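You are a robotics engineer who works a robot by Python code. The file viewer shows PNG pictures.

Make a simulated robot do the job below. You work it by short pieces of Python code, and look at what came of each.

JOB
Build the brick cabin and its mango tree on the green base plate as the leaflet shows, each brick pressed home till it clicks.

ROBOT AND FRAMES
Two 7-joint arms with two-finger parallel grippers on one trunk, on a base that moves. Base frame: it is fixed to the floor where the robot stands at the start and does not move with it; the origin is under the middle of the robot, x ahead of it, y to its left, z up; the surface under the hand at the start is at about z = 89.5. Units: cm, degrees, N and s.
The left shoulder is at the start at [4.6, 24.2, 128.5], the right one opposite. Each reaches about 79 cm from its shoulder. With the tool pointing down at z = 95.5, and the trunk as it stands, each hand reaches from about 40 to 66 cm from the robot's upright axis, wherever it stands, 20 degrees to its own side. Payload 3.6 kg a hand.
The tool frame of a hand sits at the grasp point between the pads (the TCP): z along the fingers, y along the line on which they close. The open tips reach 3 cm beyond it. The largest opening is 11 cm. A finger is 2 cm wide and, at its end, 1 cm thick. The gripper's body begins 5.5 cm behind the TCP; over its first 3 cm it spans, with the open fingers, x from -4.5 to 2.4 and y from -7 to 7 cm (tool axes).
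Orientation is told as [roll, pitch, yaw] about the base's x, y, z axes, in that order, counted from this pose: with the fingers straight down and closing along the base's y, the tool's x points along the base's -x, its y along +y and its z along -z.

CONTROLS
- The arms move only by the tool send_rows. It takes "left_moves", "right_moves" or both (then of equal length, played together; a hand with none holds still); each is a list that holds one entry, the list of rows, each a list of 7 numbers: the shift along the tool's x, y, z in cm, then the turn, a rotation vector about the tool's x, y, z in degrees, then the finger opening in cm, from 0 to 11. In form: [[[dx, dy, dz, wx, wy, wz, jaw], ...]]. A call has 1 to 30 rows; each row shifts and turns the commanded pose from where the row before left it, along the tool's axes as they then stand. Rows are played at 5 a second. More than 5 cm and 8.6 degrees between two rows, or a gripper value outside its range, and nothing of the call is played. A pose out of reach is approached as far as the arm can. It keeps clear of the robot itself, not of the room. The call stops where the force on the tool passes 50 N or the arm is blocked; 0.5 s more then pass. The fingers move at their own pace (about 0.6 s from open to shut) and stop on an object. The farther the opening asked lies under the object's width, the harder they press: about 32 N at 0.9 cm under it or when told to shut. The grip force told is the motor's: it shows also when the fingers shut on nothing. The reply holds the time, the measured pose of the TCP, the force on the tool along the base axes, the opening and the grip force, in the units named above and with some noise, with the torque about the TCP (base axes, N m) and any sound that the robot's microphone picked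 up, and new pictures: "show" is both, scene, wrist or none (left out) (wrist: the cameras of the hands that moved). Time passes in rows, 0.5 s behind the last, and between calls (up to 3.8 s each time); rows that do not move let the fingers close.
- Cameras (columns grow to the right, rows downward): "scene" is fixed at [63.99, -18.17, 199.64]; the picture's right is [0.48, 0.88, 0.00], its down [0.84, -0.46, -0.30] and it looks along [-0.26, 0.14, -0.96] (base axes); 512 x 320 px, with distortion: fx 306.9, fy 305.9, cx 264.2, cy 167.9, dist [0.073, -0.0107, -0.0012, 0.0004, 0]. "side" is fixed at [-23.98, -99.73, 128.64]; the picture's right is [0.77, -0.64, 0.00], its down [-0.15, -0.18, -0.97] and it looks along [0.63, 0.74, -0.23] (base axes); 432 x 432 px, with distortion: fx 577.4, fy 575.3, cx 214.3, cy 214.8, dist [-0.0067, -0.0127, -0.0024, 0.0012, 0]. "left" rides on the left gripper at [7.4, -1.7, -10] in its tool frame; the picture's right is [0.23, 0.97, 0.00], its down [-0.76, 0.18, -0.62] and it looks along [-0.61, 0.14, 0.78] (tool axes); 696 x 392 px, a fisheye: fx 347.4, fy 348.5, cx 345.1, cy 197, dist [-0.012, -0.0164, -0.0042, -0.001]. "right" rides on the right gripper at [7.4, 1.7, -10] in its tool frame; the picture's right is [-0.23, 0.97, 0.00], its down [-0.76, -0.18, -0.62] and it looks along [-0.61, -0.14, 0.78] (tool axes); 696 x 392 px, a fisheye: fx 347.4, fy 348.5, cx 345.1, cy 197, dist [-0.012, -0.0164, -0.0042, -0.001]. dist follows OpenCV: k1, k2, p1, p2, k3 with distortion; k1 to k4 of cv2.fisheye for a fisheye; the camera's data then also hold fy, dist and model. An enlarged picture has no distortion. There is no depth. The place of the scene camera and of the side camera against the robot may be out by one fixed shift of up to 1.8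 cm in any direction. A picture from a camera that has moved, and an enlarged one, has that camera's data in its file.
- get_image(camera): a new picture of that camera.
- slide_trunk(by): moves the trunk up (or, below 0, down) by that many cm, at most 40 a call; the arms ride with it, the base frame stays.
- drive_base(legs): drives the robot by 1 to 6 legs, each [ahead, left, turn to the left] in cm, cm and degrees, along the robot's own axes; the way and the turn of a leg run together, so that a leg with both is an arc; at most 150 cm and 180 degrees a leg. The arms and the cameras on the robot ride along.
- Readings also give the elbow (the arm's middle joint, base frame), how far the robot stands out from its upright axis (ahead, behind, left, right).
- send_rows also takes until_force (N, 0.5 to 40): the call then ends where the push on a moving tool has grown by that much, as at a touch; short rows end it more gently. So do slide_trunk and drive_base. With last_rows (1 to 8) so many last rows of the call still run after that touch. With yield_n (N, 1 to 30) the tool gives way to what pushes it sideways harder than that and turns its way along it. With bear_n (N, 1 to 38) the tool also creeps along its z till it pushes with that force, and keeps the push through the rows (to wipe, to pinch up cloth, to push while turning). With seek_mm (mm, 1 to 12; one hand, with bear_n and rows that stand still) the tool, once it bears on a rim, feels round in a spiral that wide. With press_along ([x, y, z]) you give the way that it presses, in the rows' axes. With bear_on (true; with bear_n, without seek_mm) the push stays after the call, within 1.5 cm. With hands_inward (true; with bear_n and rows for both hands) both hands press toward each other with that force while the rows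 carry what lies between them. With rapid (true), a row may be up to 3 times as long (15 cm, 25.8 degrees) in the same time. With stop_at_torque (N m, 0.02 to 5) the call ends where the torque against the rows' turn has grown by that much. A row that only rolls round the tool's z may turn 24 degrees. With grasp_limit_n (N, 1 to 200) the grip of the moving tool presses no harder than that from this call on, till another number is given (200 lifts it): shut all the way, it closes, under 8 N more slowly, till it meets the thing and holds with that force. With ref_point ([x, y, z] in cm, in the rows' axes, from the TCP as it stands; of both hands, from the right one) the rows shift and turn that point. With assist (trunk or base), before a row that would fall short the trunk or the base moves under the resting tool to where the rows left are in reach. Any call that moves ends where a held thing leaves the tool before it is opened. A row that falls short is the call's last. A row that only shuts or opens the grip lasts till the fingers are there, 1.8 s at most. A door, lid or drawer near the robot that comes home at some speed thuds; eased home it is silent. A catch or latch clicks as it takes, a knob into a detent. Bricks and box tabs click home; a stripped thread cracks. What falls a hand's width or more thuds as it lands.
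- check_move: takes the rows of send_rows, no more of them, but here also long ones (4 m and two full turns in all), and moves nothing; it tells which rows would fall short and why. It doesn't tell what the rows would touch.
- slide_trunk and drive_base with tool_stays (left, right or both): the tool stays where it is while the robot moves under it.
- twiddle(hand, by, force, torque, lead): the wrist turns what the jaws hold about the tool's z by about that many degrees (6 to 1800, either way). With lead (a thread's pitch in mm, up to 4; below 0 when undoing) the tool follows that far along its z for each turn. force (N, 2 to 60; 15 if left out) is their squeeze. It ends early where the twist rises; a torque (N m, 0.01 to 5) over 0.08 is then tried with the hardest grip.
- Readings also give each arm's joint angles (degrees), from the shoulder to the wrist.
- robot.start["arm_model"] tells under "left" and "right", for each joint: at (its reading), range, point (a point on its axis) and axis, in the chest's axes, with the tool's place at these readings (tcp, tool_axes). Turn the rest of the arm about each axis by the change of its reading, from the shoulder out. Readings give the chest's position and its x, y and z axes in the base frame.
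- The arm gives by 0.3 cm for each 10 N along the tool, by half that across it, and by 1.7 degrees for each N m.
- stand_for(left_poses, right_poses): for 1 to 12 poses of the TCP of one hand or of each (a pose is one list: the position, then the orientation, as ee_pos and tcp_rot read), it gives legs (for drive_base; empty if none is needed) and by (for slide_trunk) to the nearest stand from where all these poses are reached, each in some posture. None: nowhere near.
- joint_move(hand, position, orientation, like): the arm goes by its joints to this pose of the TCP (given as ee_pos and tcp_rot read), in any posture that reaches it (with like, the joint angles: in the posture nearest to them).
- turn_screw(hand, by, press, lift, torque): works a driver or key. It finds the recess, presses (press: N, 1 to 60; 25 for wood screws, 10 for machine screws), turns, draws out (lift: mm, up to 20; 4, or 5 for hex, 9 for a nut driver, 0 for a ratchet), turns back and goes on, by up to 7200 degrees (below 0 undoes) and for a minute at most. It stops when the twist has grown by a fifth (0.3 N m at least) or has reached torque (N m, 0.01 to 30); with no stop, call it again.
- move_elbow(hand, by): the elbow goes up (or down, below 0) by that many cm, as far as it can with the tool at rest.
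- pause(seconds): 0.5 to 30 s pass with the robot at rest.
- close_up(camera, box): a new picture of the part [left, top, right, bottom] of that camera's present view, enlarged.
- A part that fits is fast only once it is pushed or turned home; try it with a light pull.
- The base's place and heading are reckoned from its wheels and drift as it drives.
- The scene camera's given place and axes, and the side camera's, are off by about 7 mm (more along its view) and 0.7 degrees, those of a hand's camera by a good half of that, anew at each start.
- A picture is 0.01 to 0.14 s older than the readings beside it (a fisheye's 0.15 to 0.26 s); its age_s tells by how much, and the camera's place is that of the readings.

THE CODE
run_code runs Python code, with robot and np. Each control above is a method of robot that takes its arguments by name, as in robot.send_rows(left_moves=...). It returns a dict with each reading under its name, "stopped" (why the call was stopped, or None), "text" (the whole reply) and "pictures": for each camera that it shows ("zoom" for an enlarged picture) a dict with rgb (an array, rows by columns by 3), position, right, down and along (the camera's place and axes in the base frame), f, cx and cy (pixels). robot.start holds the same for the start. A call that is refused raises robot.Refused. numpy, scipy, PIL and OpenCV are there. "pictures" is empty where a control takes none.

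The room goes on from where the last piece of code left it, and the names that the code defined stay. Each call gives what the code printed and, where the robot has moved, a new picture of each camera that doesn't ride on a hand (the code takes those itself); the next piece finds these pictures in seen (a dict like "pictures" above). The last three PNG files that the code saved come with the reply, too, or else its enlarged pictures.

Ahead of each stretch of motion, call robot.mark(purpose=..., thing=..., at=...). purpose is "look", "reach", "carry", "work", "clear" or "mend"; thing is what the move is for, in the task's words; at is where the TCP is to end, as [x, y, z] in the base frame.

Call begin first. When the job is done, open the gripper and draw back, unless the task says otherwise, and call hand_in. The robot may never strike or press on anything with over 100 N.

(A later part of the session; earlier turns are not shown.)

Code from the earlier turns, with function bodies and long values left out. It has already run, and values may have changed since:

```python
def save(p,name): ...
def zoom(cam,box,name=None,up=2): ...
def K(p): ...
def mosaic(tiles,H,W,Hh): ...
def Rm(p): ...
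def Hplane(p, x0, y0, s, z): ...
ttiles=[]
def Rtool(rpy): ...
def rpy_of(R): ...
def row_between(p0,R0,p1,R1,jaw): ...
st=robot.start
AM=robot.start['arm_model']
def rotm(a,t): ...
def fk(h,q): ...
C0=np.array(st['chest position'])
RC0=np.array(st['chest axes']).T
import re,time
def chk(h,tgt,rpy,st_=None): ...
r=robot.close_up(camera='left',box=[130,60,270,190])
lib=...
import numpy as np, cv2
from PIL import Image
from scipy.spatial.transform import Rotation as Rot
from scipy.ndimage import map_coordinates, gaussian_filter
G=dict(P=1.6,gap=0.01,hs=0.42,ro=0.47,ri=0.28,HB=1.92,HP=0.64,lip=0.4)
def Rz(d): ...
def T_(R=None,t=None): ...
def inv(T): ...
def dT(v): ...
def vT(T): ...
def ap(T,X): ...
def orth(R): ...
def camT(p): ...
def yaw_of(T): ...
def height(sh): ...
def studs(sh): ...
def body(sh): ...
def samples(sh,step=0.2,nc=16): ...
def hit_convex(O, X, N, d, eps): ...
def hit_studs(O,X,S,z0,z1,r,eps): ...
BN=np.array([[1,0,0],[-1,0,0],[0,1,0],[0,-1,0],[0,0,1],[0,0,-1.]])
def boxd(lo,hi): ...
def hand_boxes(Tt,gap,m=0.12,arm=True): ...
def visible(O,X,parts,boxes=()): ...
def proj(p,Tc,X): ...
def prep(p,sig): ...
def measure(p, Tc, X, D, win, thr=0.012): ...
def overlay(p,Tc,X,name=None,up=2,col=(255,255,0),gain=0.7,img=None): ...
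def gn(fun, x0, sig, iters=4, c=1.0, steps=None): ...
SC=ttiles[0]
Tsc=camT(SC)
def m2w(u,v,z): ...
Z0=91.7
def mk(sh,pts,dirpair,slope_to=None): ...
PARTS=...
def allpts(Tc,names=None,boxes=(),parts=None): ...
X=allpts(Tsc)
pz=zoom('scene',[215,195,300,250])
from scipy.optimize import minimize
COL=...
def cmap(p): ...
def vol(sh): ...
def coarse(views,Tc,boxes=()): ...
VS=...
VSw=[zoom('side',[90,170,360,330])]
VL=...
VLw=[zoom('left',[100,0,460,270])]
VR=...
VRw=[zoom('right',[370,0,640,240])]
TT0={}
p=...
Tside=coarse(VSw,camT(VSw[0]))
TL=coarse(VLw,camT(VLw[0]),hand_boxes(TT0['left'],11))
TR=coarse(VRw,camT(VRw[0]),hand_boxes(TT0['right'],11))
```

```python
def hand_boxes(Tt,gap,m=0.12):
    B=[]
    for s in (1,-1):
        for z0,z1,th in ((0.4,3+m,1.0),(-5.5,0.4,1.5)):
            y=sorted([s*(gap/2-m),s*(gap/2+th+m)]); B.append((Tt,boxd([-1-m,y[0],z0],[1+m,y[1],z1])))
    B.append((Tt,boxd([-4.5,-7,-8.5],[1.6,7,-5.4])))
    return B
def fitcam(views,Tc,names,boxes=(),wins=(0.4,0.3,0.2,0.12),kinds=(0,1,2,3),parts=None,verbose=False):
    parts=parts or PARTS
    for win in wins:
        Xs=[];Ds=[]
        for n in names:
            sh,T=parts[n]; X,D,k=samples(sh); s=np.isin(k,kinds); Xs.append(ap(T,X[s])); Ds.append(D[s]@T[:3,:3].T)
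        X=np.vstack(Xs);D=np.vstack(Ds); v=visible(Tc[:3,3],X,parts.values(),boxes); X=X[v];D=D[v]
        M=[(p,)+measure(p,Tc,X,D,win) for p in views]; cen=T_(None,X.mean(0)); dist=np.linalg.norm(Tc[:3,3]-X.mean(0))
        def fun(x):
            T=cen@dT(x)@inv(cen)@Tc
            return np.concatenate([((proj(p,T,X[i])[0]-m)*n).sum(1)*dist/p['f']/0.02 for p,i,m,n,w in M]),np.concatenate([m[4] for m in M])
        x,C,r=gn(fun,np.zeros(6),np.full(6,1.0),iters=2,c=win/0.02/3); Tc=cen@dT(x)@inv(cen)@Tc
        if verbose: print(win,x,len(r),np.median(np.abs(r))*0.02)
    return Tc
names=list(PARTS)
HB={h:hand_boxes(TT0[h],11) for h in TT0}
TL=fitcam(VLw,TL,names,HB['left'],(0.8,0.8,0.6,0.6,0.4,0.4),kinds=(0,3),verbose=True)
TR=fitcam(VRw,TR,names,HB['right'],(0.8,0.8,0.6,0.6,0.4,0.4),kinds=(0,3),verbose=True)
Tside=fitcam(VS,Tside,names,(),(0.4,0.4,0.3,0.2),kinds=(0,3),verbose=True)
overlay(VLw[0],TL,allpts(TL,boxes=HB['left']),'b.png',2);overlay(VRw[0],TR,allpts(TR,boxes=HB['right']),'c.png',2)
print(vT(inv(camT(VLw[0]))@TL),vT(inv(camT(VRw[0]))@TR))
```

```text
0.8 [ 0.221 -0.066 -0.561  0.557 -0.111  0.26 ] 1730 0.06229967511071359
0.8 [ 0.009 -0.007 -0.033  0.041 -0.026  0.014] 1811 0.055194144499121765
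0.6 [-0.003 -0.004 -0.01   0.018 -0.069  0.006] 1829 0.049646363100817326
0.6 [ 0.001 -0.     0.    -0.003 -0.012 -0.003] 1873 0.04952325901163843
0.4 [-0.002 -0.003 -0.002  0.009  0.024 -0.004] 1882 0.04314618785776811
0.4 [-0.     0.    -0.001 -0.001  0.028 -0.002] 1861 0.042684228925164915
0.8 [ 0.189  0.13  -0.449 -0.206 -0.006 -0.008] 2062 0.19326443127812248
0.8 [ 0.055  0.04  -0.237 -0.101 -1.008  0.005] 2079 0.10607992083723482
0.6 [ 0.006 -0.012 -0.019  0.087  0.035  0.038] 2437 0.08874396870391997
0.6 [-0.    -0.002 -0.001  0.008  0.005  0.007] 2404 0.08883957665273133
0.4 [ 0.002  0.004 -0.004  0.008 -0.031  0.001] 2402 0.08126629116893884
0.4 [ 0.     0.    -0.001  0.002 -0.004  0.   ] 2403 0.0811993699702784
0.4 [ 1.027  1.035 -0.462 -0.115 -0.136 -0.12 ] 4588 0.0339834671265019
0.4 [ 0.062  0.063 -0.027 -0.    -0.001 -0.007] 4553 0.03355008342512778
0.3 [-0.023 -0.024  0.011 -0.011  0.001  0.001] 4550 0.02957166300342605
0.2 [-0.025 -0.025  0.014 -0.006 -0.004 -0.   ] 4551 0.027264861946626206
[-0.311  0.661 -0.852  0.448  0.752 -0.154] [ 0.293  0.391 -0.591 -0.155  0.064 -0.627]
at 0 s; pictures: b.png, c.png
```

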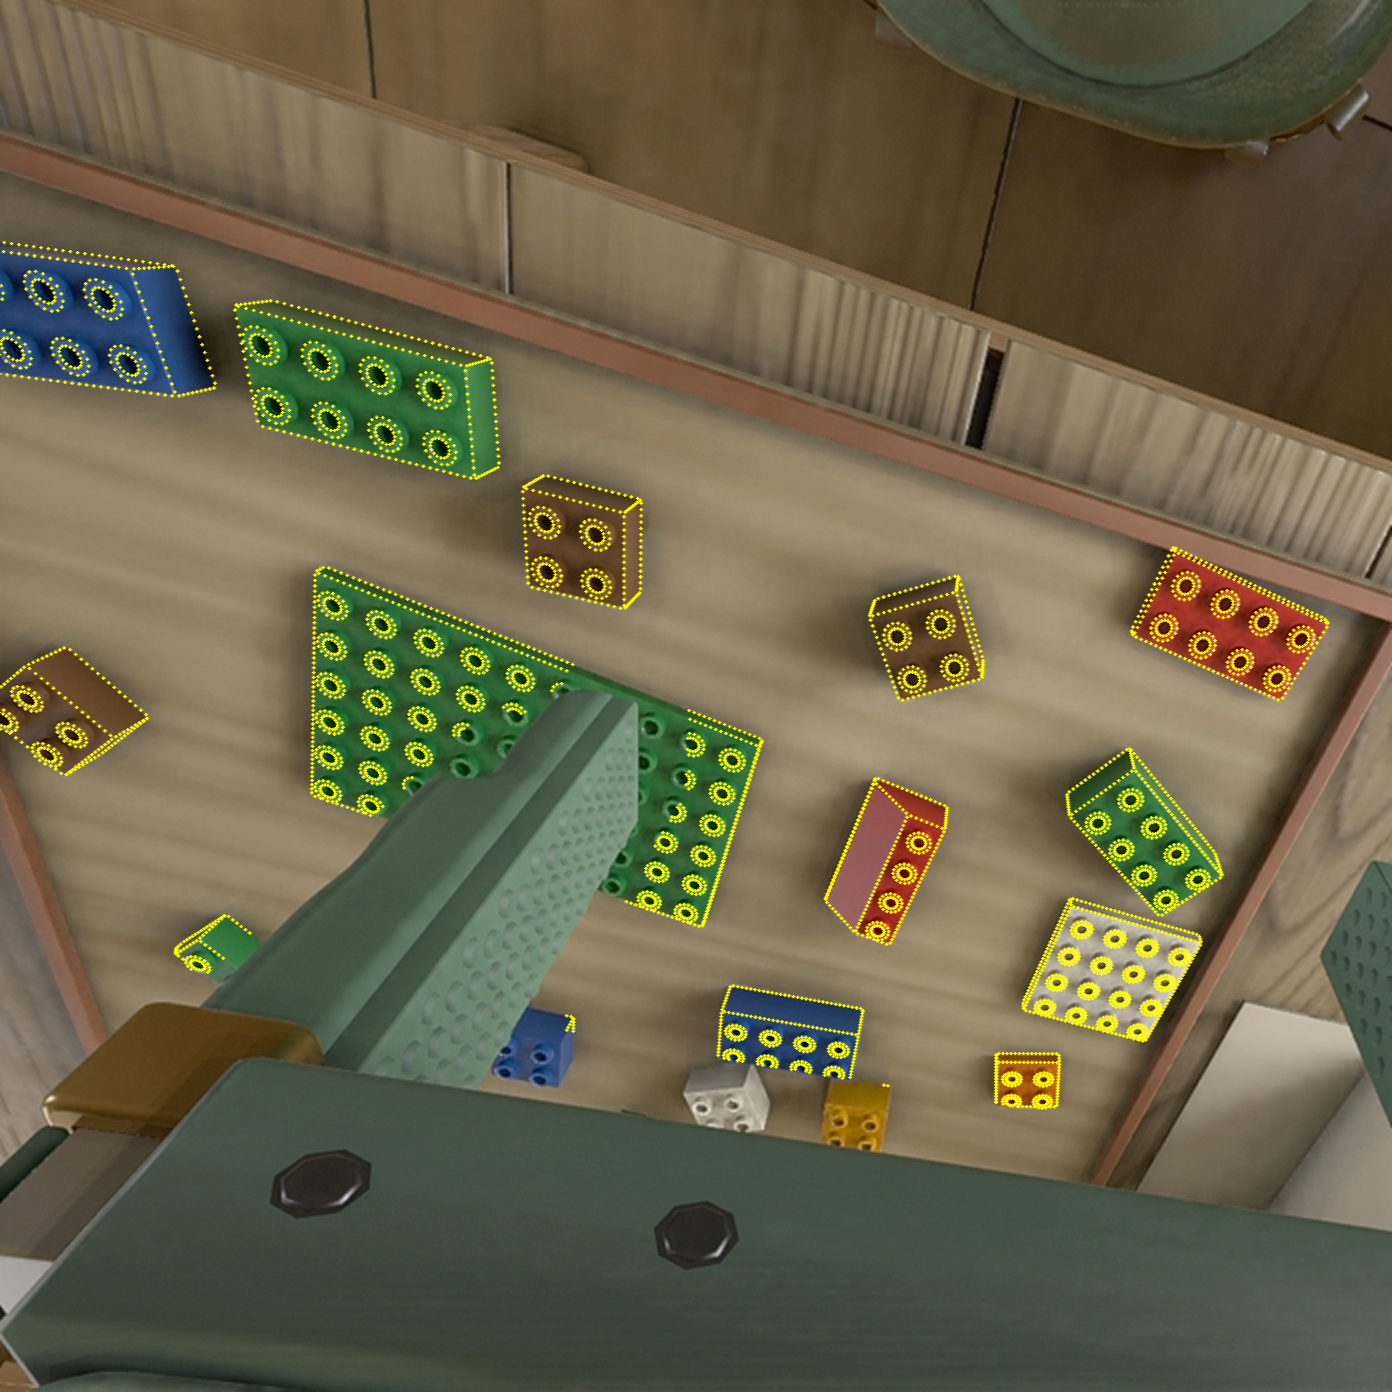

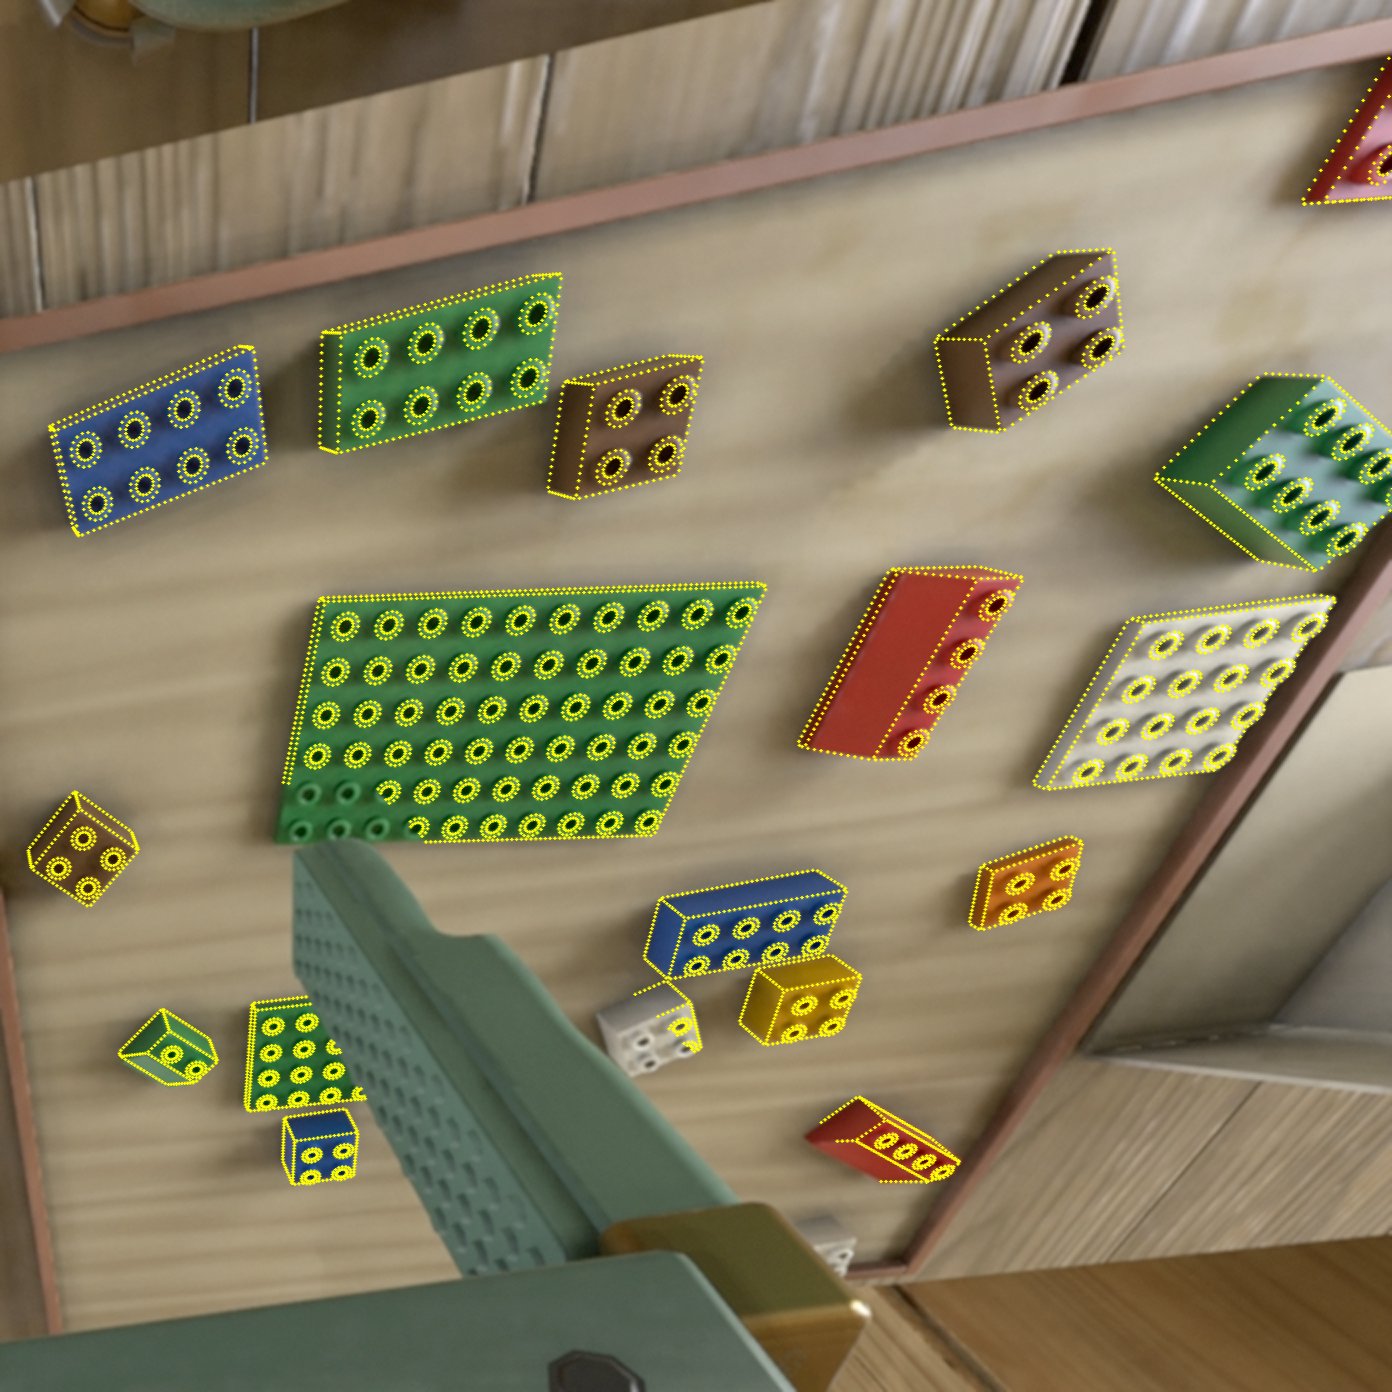

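```python
lib=lib.replace("n=max(2,int(L/step));","n=max(2,int(L/step+0.37));")
lib=lib.replace("np.log(np.asarray(p['rgb']).astype(np.float32)+20)","np.asarray(p['rgb']).astype(np.float32)")
lib=lib.replace("g=np.linalg.norm(prof[:,2:]-prof[:,:-2],axis=-1)/(2*ds)/1.73;","g=np.linalg.norm((prof[:,2:]-prof[:,:-2])/(prof.mean(1,keepdims=True)+20),axis=-1)/(2*ds)/1.73;")
lib=lib.replace("[2.5,7,-5.4]","[1.6,7,-5.4]")
open('lib.py','w').write(lib); exec(lib)
for p in ttiles+VS+VL+VR+VLw+VRw: p.pop('_c',None)
CAMS=dict(scene=[ttiles,Tsc.copy(),[]],side=[VS,Tside,[]],left=[VL,TL,HB['left']],right=[VR,TR,HB['right']])
GK=['gap','hs','ro','ri','HB','HP','lip']
FS={c:1.0 for c in CAMS}
def BA(win,fsig=1e-5):
    cen=T_(None,[55,-12,92]); M=[]
    off={}; n0=0
    for n in names: k=len(samples(PARTS[n][0])[0]); off[n]=n0; n0+=k
    def world(xp):
        Xs=[];Ds=[]; cache={}
        for j,n in enumerate(names):
            sh,T=PARTS[n]
            if sh not in cache: cache[sh]=samples(sh)
            X,D,k=cache[sh]; T=T@dT([xp[3*j],xp[3*j+1],0,0,0,xp[3*j+2]]); Xs.append(ap(T,X)); Ds.append(D@T[:3,:3].T)
        return np.vstack(Xs),np.vstack(Ds)
    X,D=world(np.zeros(3*len(names)))
    for ci,(c,(views,Tc,bx)) in enumerate(CAMS.items()):
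        v=np.where(visible(Tc[:3,3],X,PARTS.values(),bx))[0]
        for p in views:
            q=dict(p,f=p['f']*FS[c]); i,m,n,w=measure(q,Tc,X[v],D[v],win); p['_c']=q.get('_c',{})
            if len(i): M.append((ci,c,p,v[i],m,n,w,proj(p,Tc,X[v[i]])[1]/p['f']))
    g0=dict(G); nP=3*len(names); cl=list(CAMS)
    def fun(x):
        for j,k in enumerate(GK): G[k]=g0[k]+x[nP+28+j]
        X,_=world(x[:nP]); G.update(g0)
        Ts=[cen@dT(x[nP+7*i:nP+7*i+6])@inv(cen)@CAMS[c][1] for i,c in enumerate(cl)]
        return np.concatenate([((proj(dict(p,f=p['f']*FS[c]*(1+x[nP+7*ci+6]/100)),Ts[ci],X[i])[0]-m)*n).sum(1)*sc/0.02 for ci,c,p,i,m,n,w,sc in M]),np.concatenate([m[6] for m in M])
    sig=np.r_[np.tile([.3,.3,2],len(names)),[1e-4,1e-4,1,1,1,1e-4,fsig],np.tile([1,1,1,1,1,1,fsig],3),np.full(len(GK),.1)]
    x,C,r=gn(fun,np.zeros(len(sig)),sig,iters=1,c=win/0.02/3)
    for j,n in enumerate(names): PARTS[n][1]=PARTS[n][1]@dT([x[3*j],x[3*j+1],0,0,0,x[3*j+2]])
    for i,c in enumerate(cl): CAMS[c][1]=cen@dT(x[nP+7*i:nP+7*i+6])@inv(cen)@CAMS[c][1]; FS[c]*=1+x[nP+7*i+6]/100
    for j,k in enumerate(GK): G[k]=g0[k]+x[nP+28+j]
    ci=np.concatenate([np.full(len(m[3]),m[0]) for m in M])
    print(win,[round(np.median(np.abs(r[ci==i]))*0.02,4) for i in range(4)],{k:round(v,3) for k,v in G.items()},{k:round(v,4) for k,v in FS.items()})
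t0=time.time()
for w in (0.2,0.15,0.12,0.1,0.08,0.08): BA(w)
for c in CAMS: print(c,vT(inv(camT(CAMS[c][0][0]))@CAMS[c][1]),CAMS[c][1][:3,3]-CAMS[c][0][0]['position'])
print(time.time()-t0)
```

```text
0.2 [np.float64(0.0138), np.float64(0.0158), np.float64(0.0126), np.float64(0.0193)] {'P': 1.6, 'gap': np.float64(0.029), 'hs': np.float64(0.434), 'ro': np.float64(0.454), 'ri': np.float64(0.278), 'HB': np.float64(1.892), 'HP': np.float64(0.604), 'lip': np.float64(0.624)} {'scene': np.float64(1.0), 'side': np.float64(1.0), 'left': np.float64(1.0), 'right': np.float64(1.0)}
0.15 [np.float64(0.0125), np.float64(0.0149), np.float64(0.0107), np.float64(0.0167)] {'P': 1.6, 'gap': np.float64(0.03), 'hs': np.float64(0.433), 'ro': np.float64(0.458), 'ri': np.float64(0.279), 'HB': np.float64(1.89), 'HP': np.float64(0.604), 'lip': np.float64(0.638)} {'scene': np.float64(1.0), 'side': np.float64(1.0), 'left': np.float64(1.0), 'right': np.float64(1.0)}
0.12 [np.float64(0.012), np.float64(0.0143), np.float64(0.0091), np.float64(0.0154)] {'P': 1.6, 'gap': np.float64(0.029), 'hs': np.float64(0.432), 'ro': np.float64(0.46), 'ri': np.float64(0.28), 'HB': np.float64(1.889), 'HP': np.float64(0.603), 'lip': np.float64(0.638)} {'scene': np.float64(1.0), 'side': np.float64(1.0), 'left': np.float64(1.0), 'right': np.float64(1.0)}
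0.1 [np.float64(0.0119), np.float64(0.0138), np.float64(0.0085), np.float64(0.0151)] {'P': 1.6, 'gap': np.float64(0.028), 'hs': np.float64(0.431), 'ro': np.float64(0.461), 'ri': np.float64(0.28), 'HB': np.float64(1.888), 'HP': np.float64(0.603), 'lip': np.float64(0.637)} {'scene': np.float64(1.0), 'side': np.float64(1.0), 'left': np.float64(1.0), 'right': np.float64(1.0)}
0.08 [np.float64(0.0117), np.float64(0.0133), np.float64(0.0082), np.float64(0.0147)] {'P': 1.6, 'gap': np.float64(0.028), 'hs': np.float64(0.431), 'ro': np.float64(0.461), 'ri': np.float64(0.281), 'HB': np.float64(1.887), 'HP': np.float64(0.602), 'lip': np.float64(0.636)} {'scene': np.float64(1.0), 'side': np.float64(1.0), 'left': np.float64(1.0), 'right': np.float64(1.0)}
0.08 [np.float64(0.0117), np.float64(0.0133), np.float64(0.0082), np.float64(0.0147)] {'P': 1.6, 'gap': np.float64(0.027), 'hs': np.float64(0.431), 'ro': np.float64(0.461), 'ri': np.float64(0.281), 'HB': np.float64(1.886), 'HP': np.float64(0.602), 'lip': np.float64(0.636)} {'scene': np.float64(1.0), 'side': np.float64(1.0), 'left': np.float64(1.0), 'right': np.float64(1.0)}
scene [ 0.326 -0.968  0.232 -0.529 -0.166  0.051] [-0.714  0.764  0.064]
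side [-0.056 -0.083  0.468 -0.227 -0.311 -0.152] [ 0.263  0.399 -0.028]
left [-0.311  0.492 -0.795  0.272  0.672 -0.167] [-0.037 -0.326  0.929]
right [ 0.249  0.209 -0.543 -0.26   0.107 -0.511] [-0.114  0.283  0.555]
48.960020780563354
at 0 s; pictures: none, as the robot has not moved
```

```python
def finger_samples(gap,z0=-2.5,back=True):
    X=[];D=[];kd=[]
    for s in (1,-1):
        y=s*gap/2
        for z in np.arange(z0,2.8,0.12):
            X.append([1,y,z]);D.append([0,0,1]);kd.append(0)
            if back: X.append([-1,y,z]);D.append([0,0,1]);kd.append(1)
        for x in np.arange(-0.8,0.81,0.05): X.append([x,y,3]);D.append([1,0,0]);kd.append(2)
    return np.array(X,float),np.array(D,float),np.array(kd)
VLf=[zoom('left',[120,90,260,230]),zoom('left',[430,150,570,290])]
VRf=[zoom('right',[130,150,270,290]),zoom('right',[440,100,580,240])]
ims=[]
for V,h in ((VLf,'left'),(VRf,'right')):
    X,D,k=finger_samples(11); Xw=ap(TT0[h],X)
    ims.append(np.hstack([overlay(p,camT(p),Xw,up=1) for p in V]))
Image.fromarray(np.vstack(ims)).save('a.png')
```

```text
at 0 s; pictures: a.png
```

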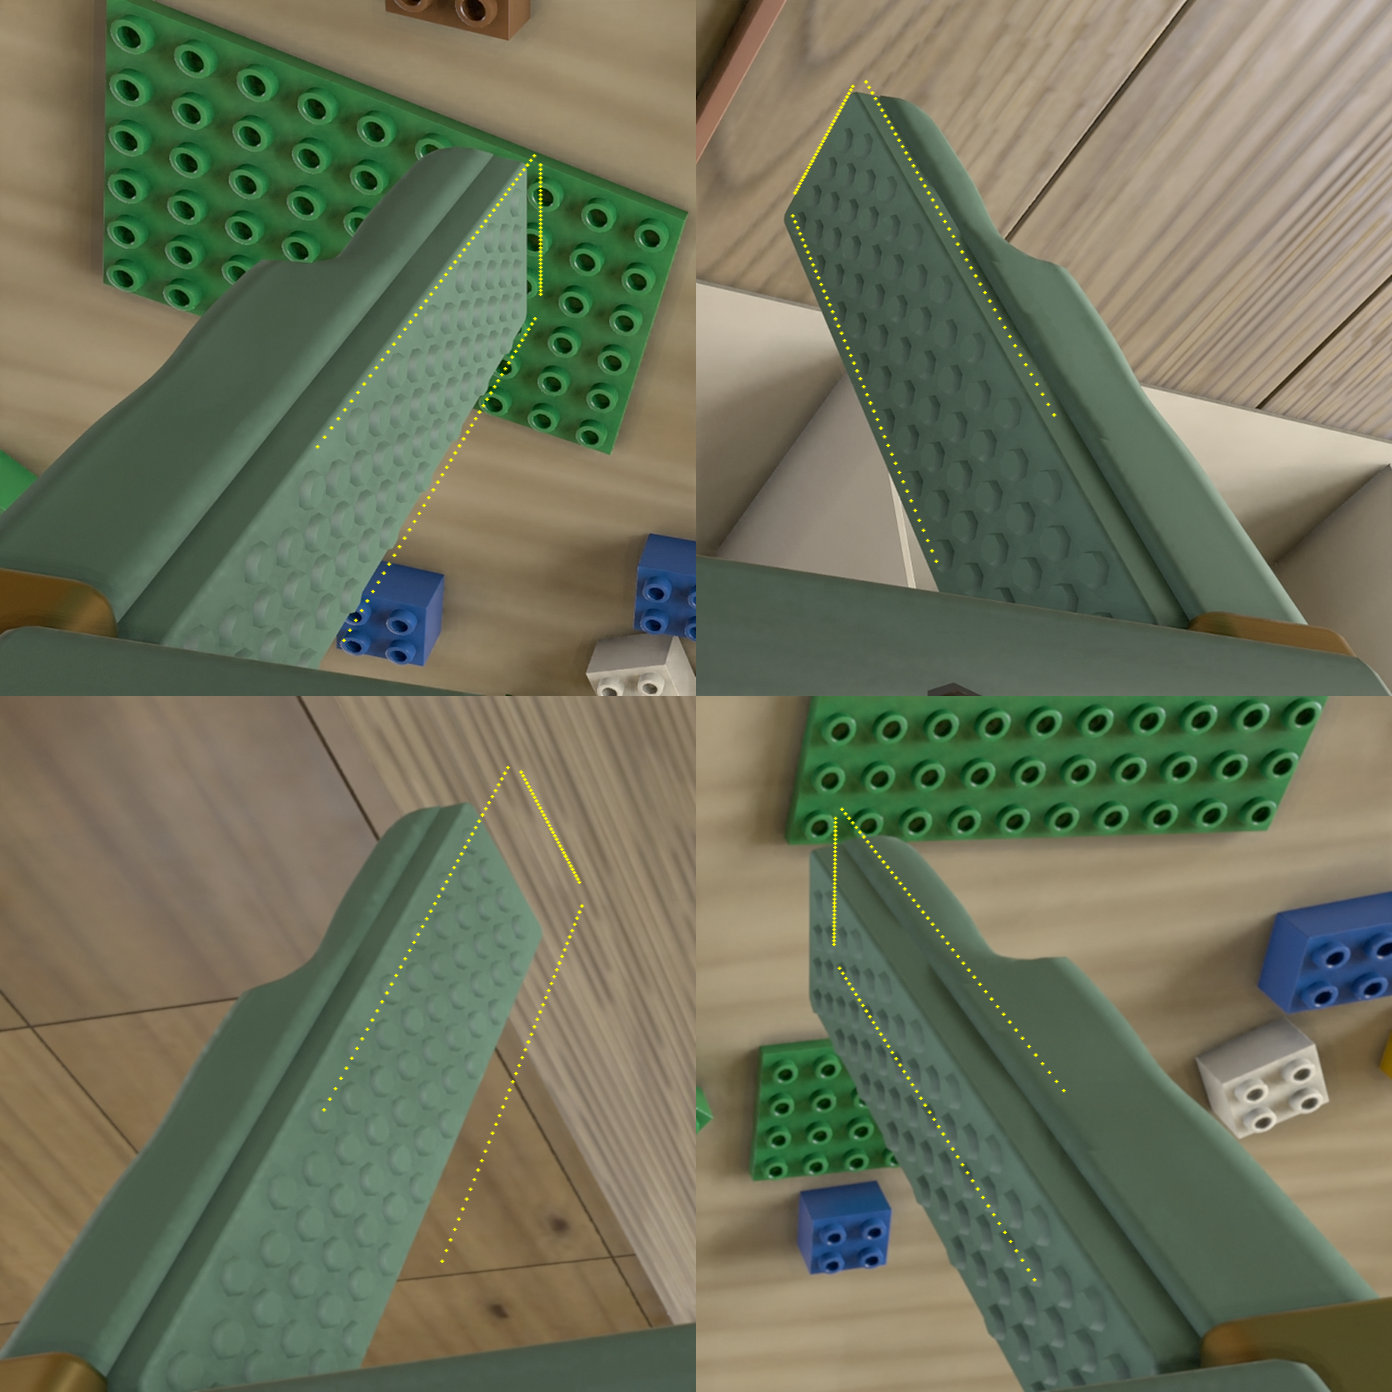

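```python
from scipy.optimize import least_squares
cor=dict(left=[(0,(1,-5.5,3),(526,163)),(0,(-1,-5.5,3),(526,316)),(1,(1,5.5,3),(157,90)),(1,(-1,5.5,3),(88,217))],
         right=[(0,(1,-5.5,3),(470,106)),(0,(-1,-5.5,3),(543,239)),(1,(1,5.5,3),(114,149)),(1,(-1,5.5,3),(114,307))])
VF=dict(left=VLf,right=VRf); TTw={}
for h in VF:
    def mkT(x): return T_(Rz(x[3])@TT0[h][:3,:3],TT0[h][:3,3]+x[:3])
    f=lambda x: np.concatenate([proj(VF[h][i],CAMS[h][1],ap(mkT(x),np.array([X],float)))[0][0]-u for i,X,u in cor[h]])
    r=least_squares(f,np.zeros(4)); print(h,r.x,r.fun); TTw[h]=mkT(r.x)
VSf=dict(left=zoom('side',[95,85,165,160]),right=zoom('side',[240,75,340,160]))
ims=[]
for h in VF:
    X,D,k=finger_samples(11); Xw=ap(TTw[h],X)
    ims.append(np.hstack([overlay(p,CAMS[h][1],Xw,up=1) for p in VF[h]]))
Image.fromarray(np.vstack(ims)).save('a.png')
Image.fromarray(np.hstack([overlay(VSf[h],CAMS['side'][1],ap(TTw[h],finger_samples(11)[0]),up=2) for h in VF])).save('b.png')
```

```text
left [-0.051 -0.253  1.103  0.148] [ 0.785 -4.526  0.509  5.416  1.094 -3.197 -2.677  2.927]
right [ 0.09  -0.16   1.159  0.35 ] [-1.922 -1.877  2.381  1.741  0.036  0.549 -0.331 -0.316]
at 0 s; pictures: a.png, b.png
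```

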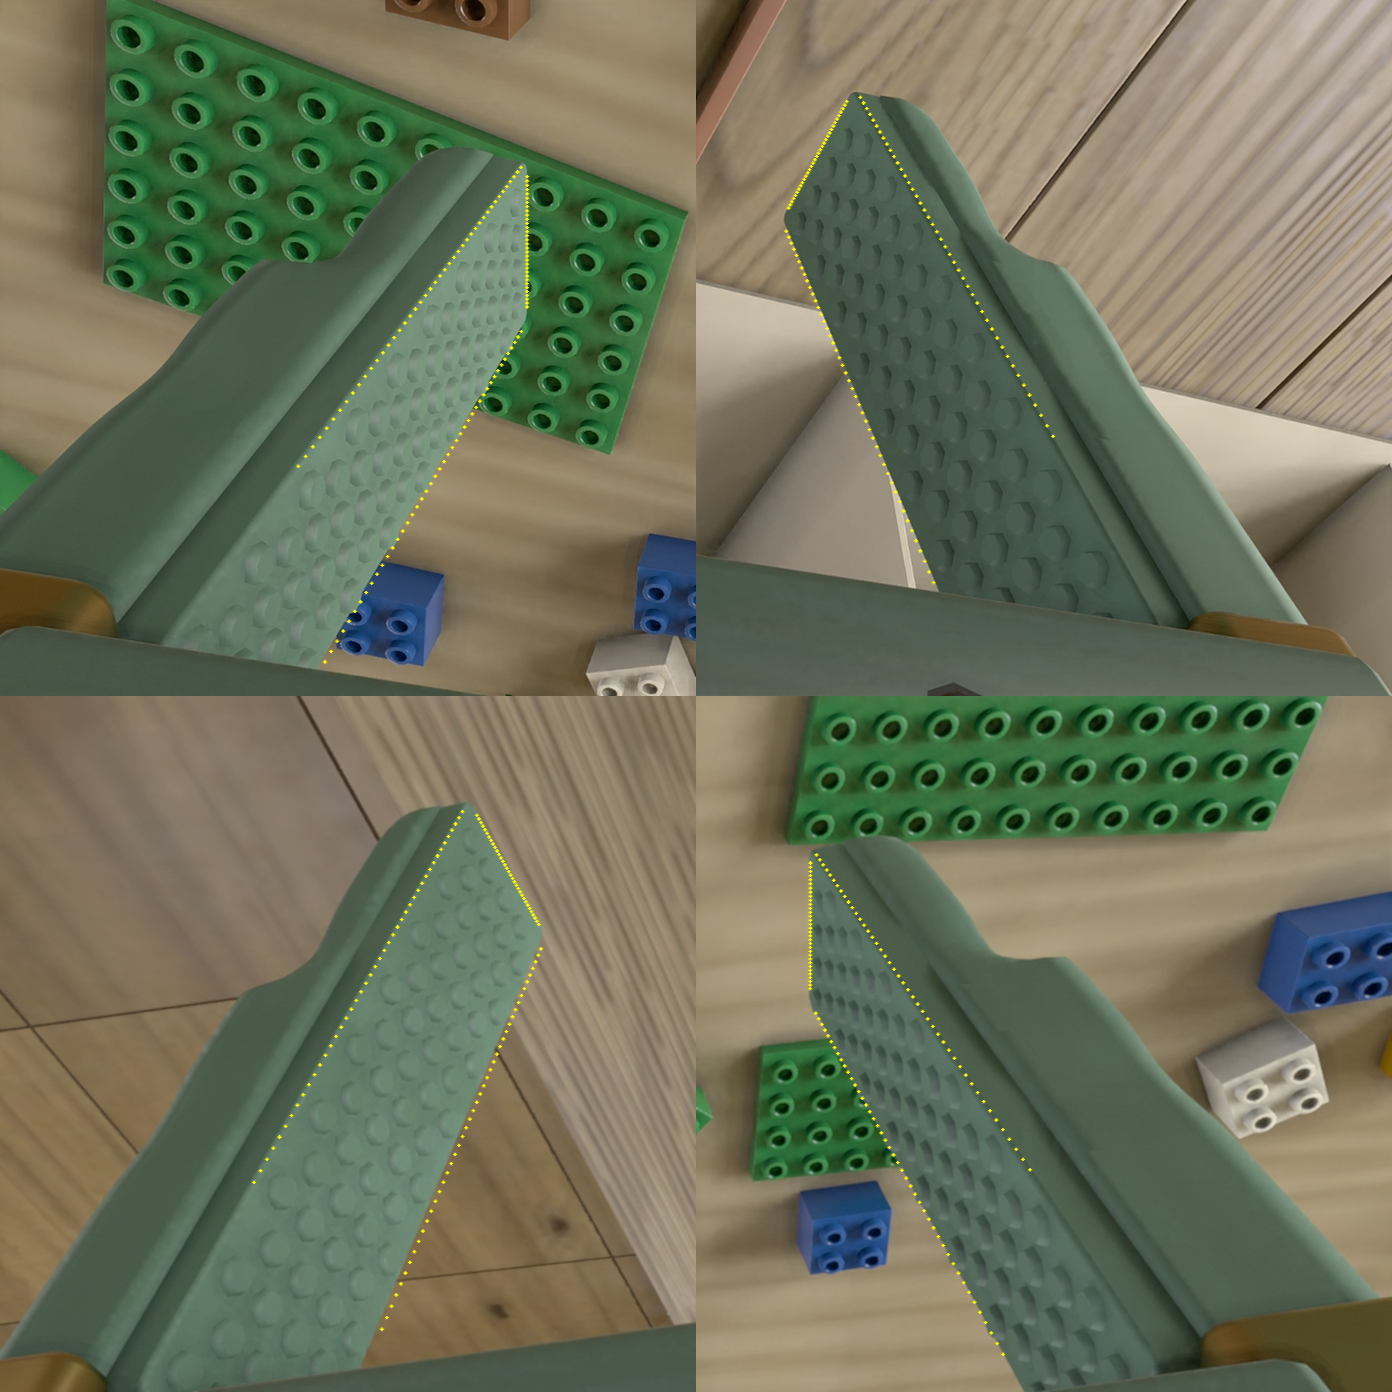

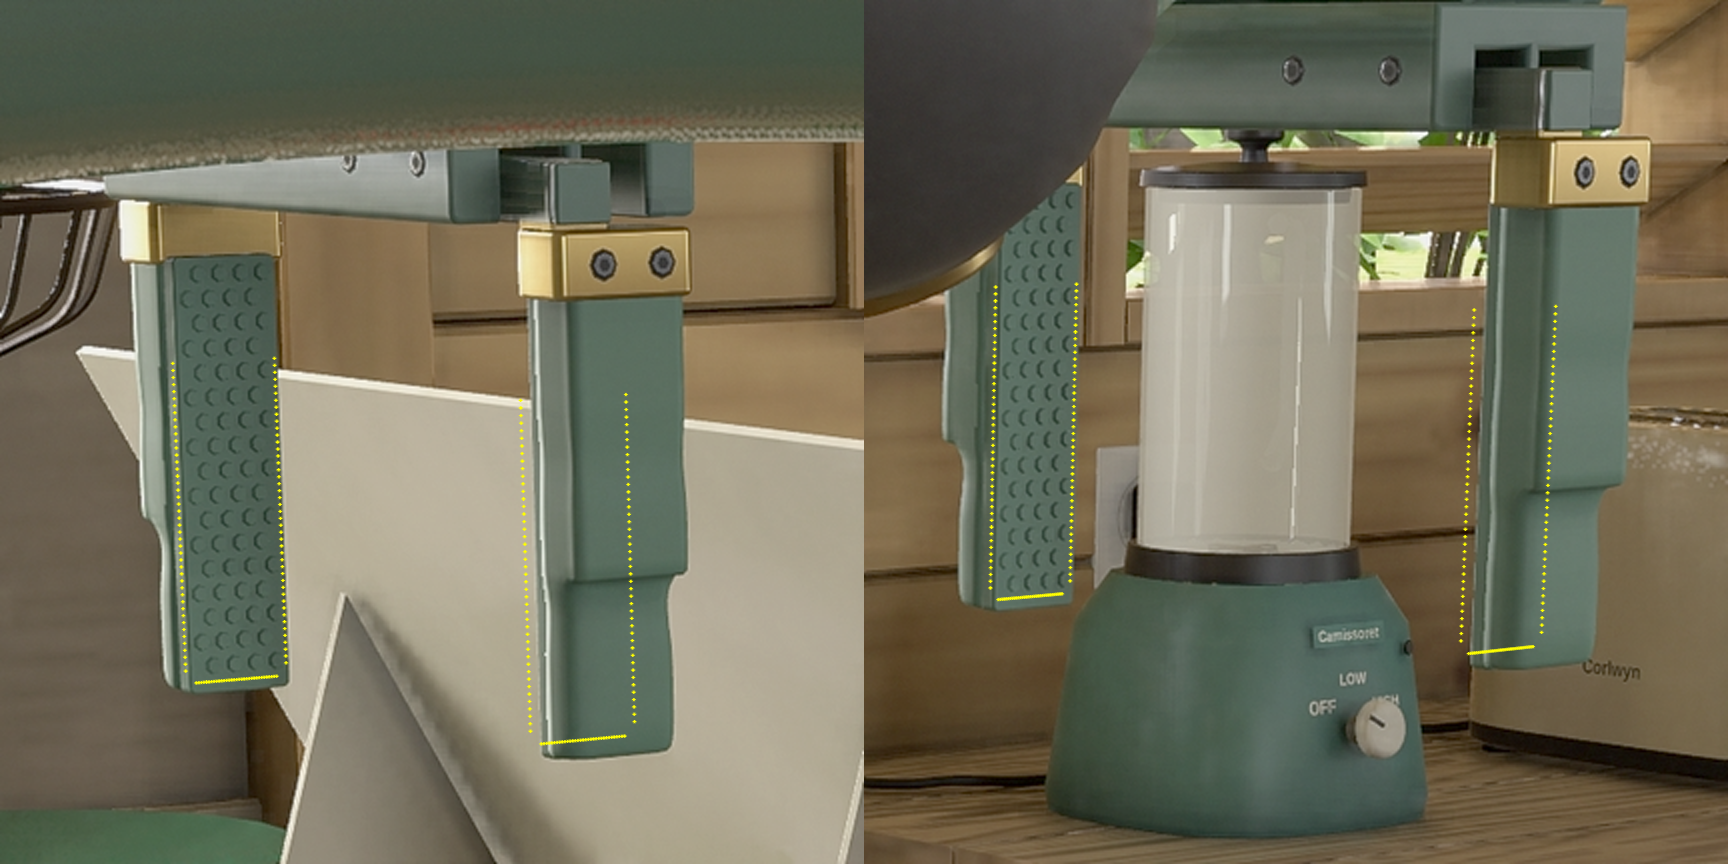

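```python
def fmodel(x,h):
    j=0 if h=='left' else 4
    return T_(Rz(x[j+3])@TTw[h][:3,:3],TTw[h][:3,3]+x[j:j+3])
FG=11.14; FW=1.0
for h in TTw: TTw[h][:3,3]+=[0.09,0,-0.16]
for win in (0.15,0.1,0.07,0.05):
    X0,D0,k0=finger_samples(2); M=[]
    def Xl(g,w): return X0*[w,g/2,1]
    for h in TTw:
        Xw=ap(TTw[h],Xl(FG,FW)); Dw=D0@TTw[h][:3,:3].T
        for p in VF[h]:
            i,m,n,w=measure(p,CAMS[h][1],Xw,Dw,win,thr=0.006); M.append((h,p,CAMS[h][1],i,m,n,np.ones(len(i)),15/p['f']))
        sel=np.where(((X0[:,1]>0)&(k0>0))|((X0[:,1]<0)&(k0==0)))[0]
        p=VSf[h]; i,m,n,w=measure(p,CAMS['side'][1],Xw[sel],Dw[sel],win*1.3,thr=0.006); M.append((h,p,CAMS['side'][1],sel[i],m,n,np.ones(len(i)),100/p['f']))
    def fun(x):
        return np.concatenate([((proj(p,Tc,ap(fmodel(x,h),Xl(FG+x[8],FW+x[9])[i]))[0]-m)*n).sum(1)*sc/0.02 for h,p,Tc,i,m,n,w,sc in M]),np.concatenate([m[6] for m in M])
    x,C,r=gn(fun,np.zeros(10),np.r_[np.tile([.3,.3,.3,.5],2),.1,.05],iters=2,c=win/0.06)
    new={h:fmodel(x,h) for h in TTw}; TTw.update(new); FG+=x[8]; FW+=x[9]
    print(win,np.median(np.abs(r))*0.02,FG,FW,[(TTw[h][:3,3]-TT0[h][:3,3],rpy_of(TTw[h][:3,:3])) for h in TTw])
Image.fromarray(np.hstack([overlay(VSf[h],CAMS['side'][1],ap(TTw[h],Xl(FG,FW)),up=2) for h in VF])).save('b.png')
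for h in TTw: print(h,TTw[h][:3,3],TT0[h][:3,3],st[h+'_ee_pos'],'cam in tool',(inv(TTw[h])@CAMS[h][1])[:3,3])
```

```text
0.15 0.00983032545917908 11.181107639336247 1.001411389223651 [(array([ 0.06 , -0.247,  0.902]), array([-0.045,  0.007,  0.487])), (array([ 0.199, -0.201,  0.954]), array([-0.039,  0.038,  0.105]))]
0.1 0.0091593749757743 11.18125060046498 1.0016400288687417 [(array([ 0.059, -0.25 ,  0.906]), array([-0.045,  0.007,  0.523])), (array([ 0.198, -0.202,  0.957]), array([-0.039,  0.038,  0.119]))]
0.07 0.007328658067387873 11.181061953252811 1.0023737577310254 [(array([ 0.058, -0.255,  0.912]), array([-0.045,  0.007,  0.571])), (array([ 0.195, -0.203,  0.959]), array([-0.039,  0.038,  0.131]))]
0.05 0.005664850244035517 11.179781223520182 1.0024062250181882 [(array([ 0.055, -0.259,  0.917]), array([-0.045,  0.007,  0.614])), (array([ 0.192, -0.203,  0.961]), array([-0.039,  0.038,  0.151]))]
left [ 34.798  -2.589 117.942] [ 34.743  -2.33  117.025] [34.85, -2.4, 116.94] cam in tool [  7.436  -1.775 -10.004]
right [ 39.402 -39.873 122.121] [ 39.21  -39.67  121.161] [39.18, -39.68, 121.07] cam in tool [ 7.677  2.019 -9.64 ]
at 0 s; pictures: b.png
```

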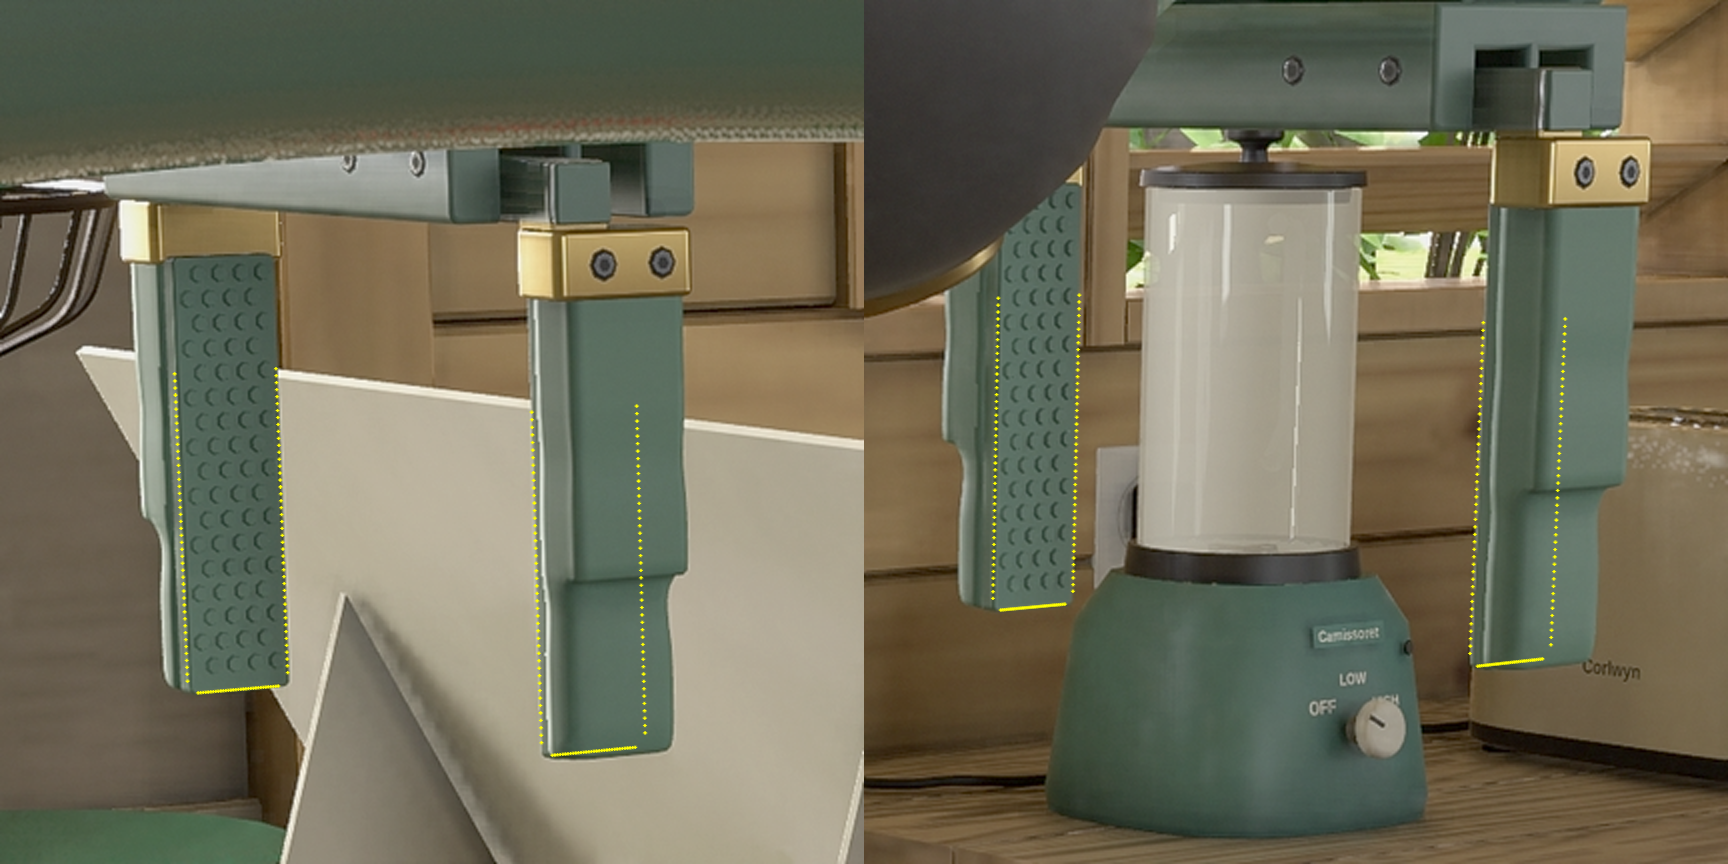

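```python
for h in TTw: TTw[h][:3,:3]=Rz(0.2-0.0)@TT0[h][:3,:3] if False else TTw[h][:3,:3]
HE={h:inv(TTw[h])@CAMS[h][1] for h in TTw}
mw=(TTw['left'][:3,3]+TTw['right'][:3,3])/2; mb=(TT0['left'][:3,3]+TT0['right'][:3,3])/2
W2B=T_(None,mb)@T_(Rz(-0.25))@T_(None,-mw)
for n in PARTS: PARTS[n][1]=W2B@PARTS[n][1]
for c in CAMS: CAMS[c][1]=W2B@CAMS[c][1]
TSC=CAMS['scene'][1].copy(); TSD=CAMS['side'][1].copy()
for n,(sh,T) in PARTS.items(): print(n,T[:3,3].round(2),round(yaw_of(T),1))
def ray(p,Tc,u): 
    d=Tc[:3,:3]@np.array([(u[0]-p['cx'])/p['f'],(u[1]-p['cy'])/p['f'],1]); return Tc[:3,3],d/np.linalg.norm(d)
def onz(p,Tc,u,z):
    o,d=ray(p,Tc,u); return o+d*(z-o[2])/d[2]
def tri(*rays):
    A=sum(np.eye(3)-np.outer(d,d) for o,d in rays); b=sum((np.eye(3)-np.outer(d,d))@o for o,d in rays); return np.linalg.solve(A,b)
pl=dict(f=730.8,cx=-104.1,cy=125.3); ps=VSw[0]
print('leaflet top near',tri(ray(pl,TSC,(122,170)),ray(ps,TSD,(423/3,45/3))))
print('leaflet foot near',tri(ray(pl,TSC,(125,302)),ray(ps,TSD,(648/3,490/3))))
print('leaflet top far',onz(pl,TSC,(415,25),111))
print('rib foot',onz(ps,TSD,(297/3,522/3),89.7))
def mos(u,v,z):
    X=np.array([85-v/25,20-u/25,91.5]); d=camT(SC)[:3,:3].T@(X-camT(SC)[:3,3]); d=TSC[:3,:3]@d; return TSC[:3,3]+d*(z-TSC[2,3])/d[2]
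print('counter edge',mos(150,1333,89.5),mos(600,1354,89.5),mos(1450,1393,89.5))
print('rim inner corners',mos(193,1247,91.6),mos(1463,1305,91.6),mos(257,0,91.6),mos(1507,350,91.6))
print('rim top',tri(ray(ps,TSD,(738/3,965/3)),(TSC[:3,3],(mos(1483,1327,91.6)-TSC[:3,3])/np.linalg.norm(mos(1483,1327,91.6)-TSC[:3,3]))))
zoom('left',[290,0,560,120],'a.png',2); zoom('scene',[170,80,330,200],'b.png',3)
```

```text
base [ 48.96 -18.49  90.76] -101.0
whiteF [84.65  2.83 90.76] -83.7
redF [76.76  4.02 90.76] -130.0
gslA [ 70.61 -14.09  90.76] -10.1
blueA [ 70.02 -25.22  90.76] -91.8
yellow [65.41 -3.21 90.76] -88.6
whiteN [65.67 -9.76 90.76] -68.2
blueB [ 64.14 -19.26  90.76] -94.8
gplate [ 64.01 -25.35  90.76] -95.0
gslB [ 62.18 -32.7   90.76] -135.4
orange [61.5   5.1  90.76] -77.7
blue4A [60.46 -6.99 90.76] -90.0
wplate [53.76  7.15 90.76] -95.1
redN [49.86 -4.16 90.76] 168.7
brownA [ 50.29 -35.44  90.76] 132.6
green4A [45.95  6.25 90.76] -126.7
brownB [39.98 -4.02 90.76] 119.6
brownC [ 39.43 -16.06  90.76] -90.6
rplate [37.22  6.68 90.76] -99.9
green4B [ 36.35 -22.28  90.76] -90.4
blue4B [ 36.43 -31.11  90.76] -83.4
leaflet top near [ 59.07   14.609 116.034]
leaflet foot near [73.988 14.011 90.675]
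leaflet top far [ 61.057  60.981 111.   ]
rib foot [57.073 23.682 89.7  ]
counter edge [31.515 14.449 89.5  ] [30.553 -3.645 89.5  ] [ 28.758 -37.935  89.5  ]
rim inner corners [35.502 12.136 91.6  ] [ 32.895 -38.074  91.6  ] [84.806  9.482 91.6  ] [ 70.741 -40.037  91.6  ]
rim top [ 32.033 -38.803  91.749]
at 0 s; pictures: a.png, b.png
```

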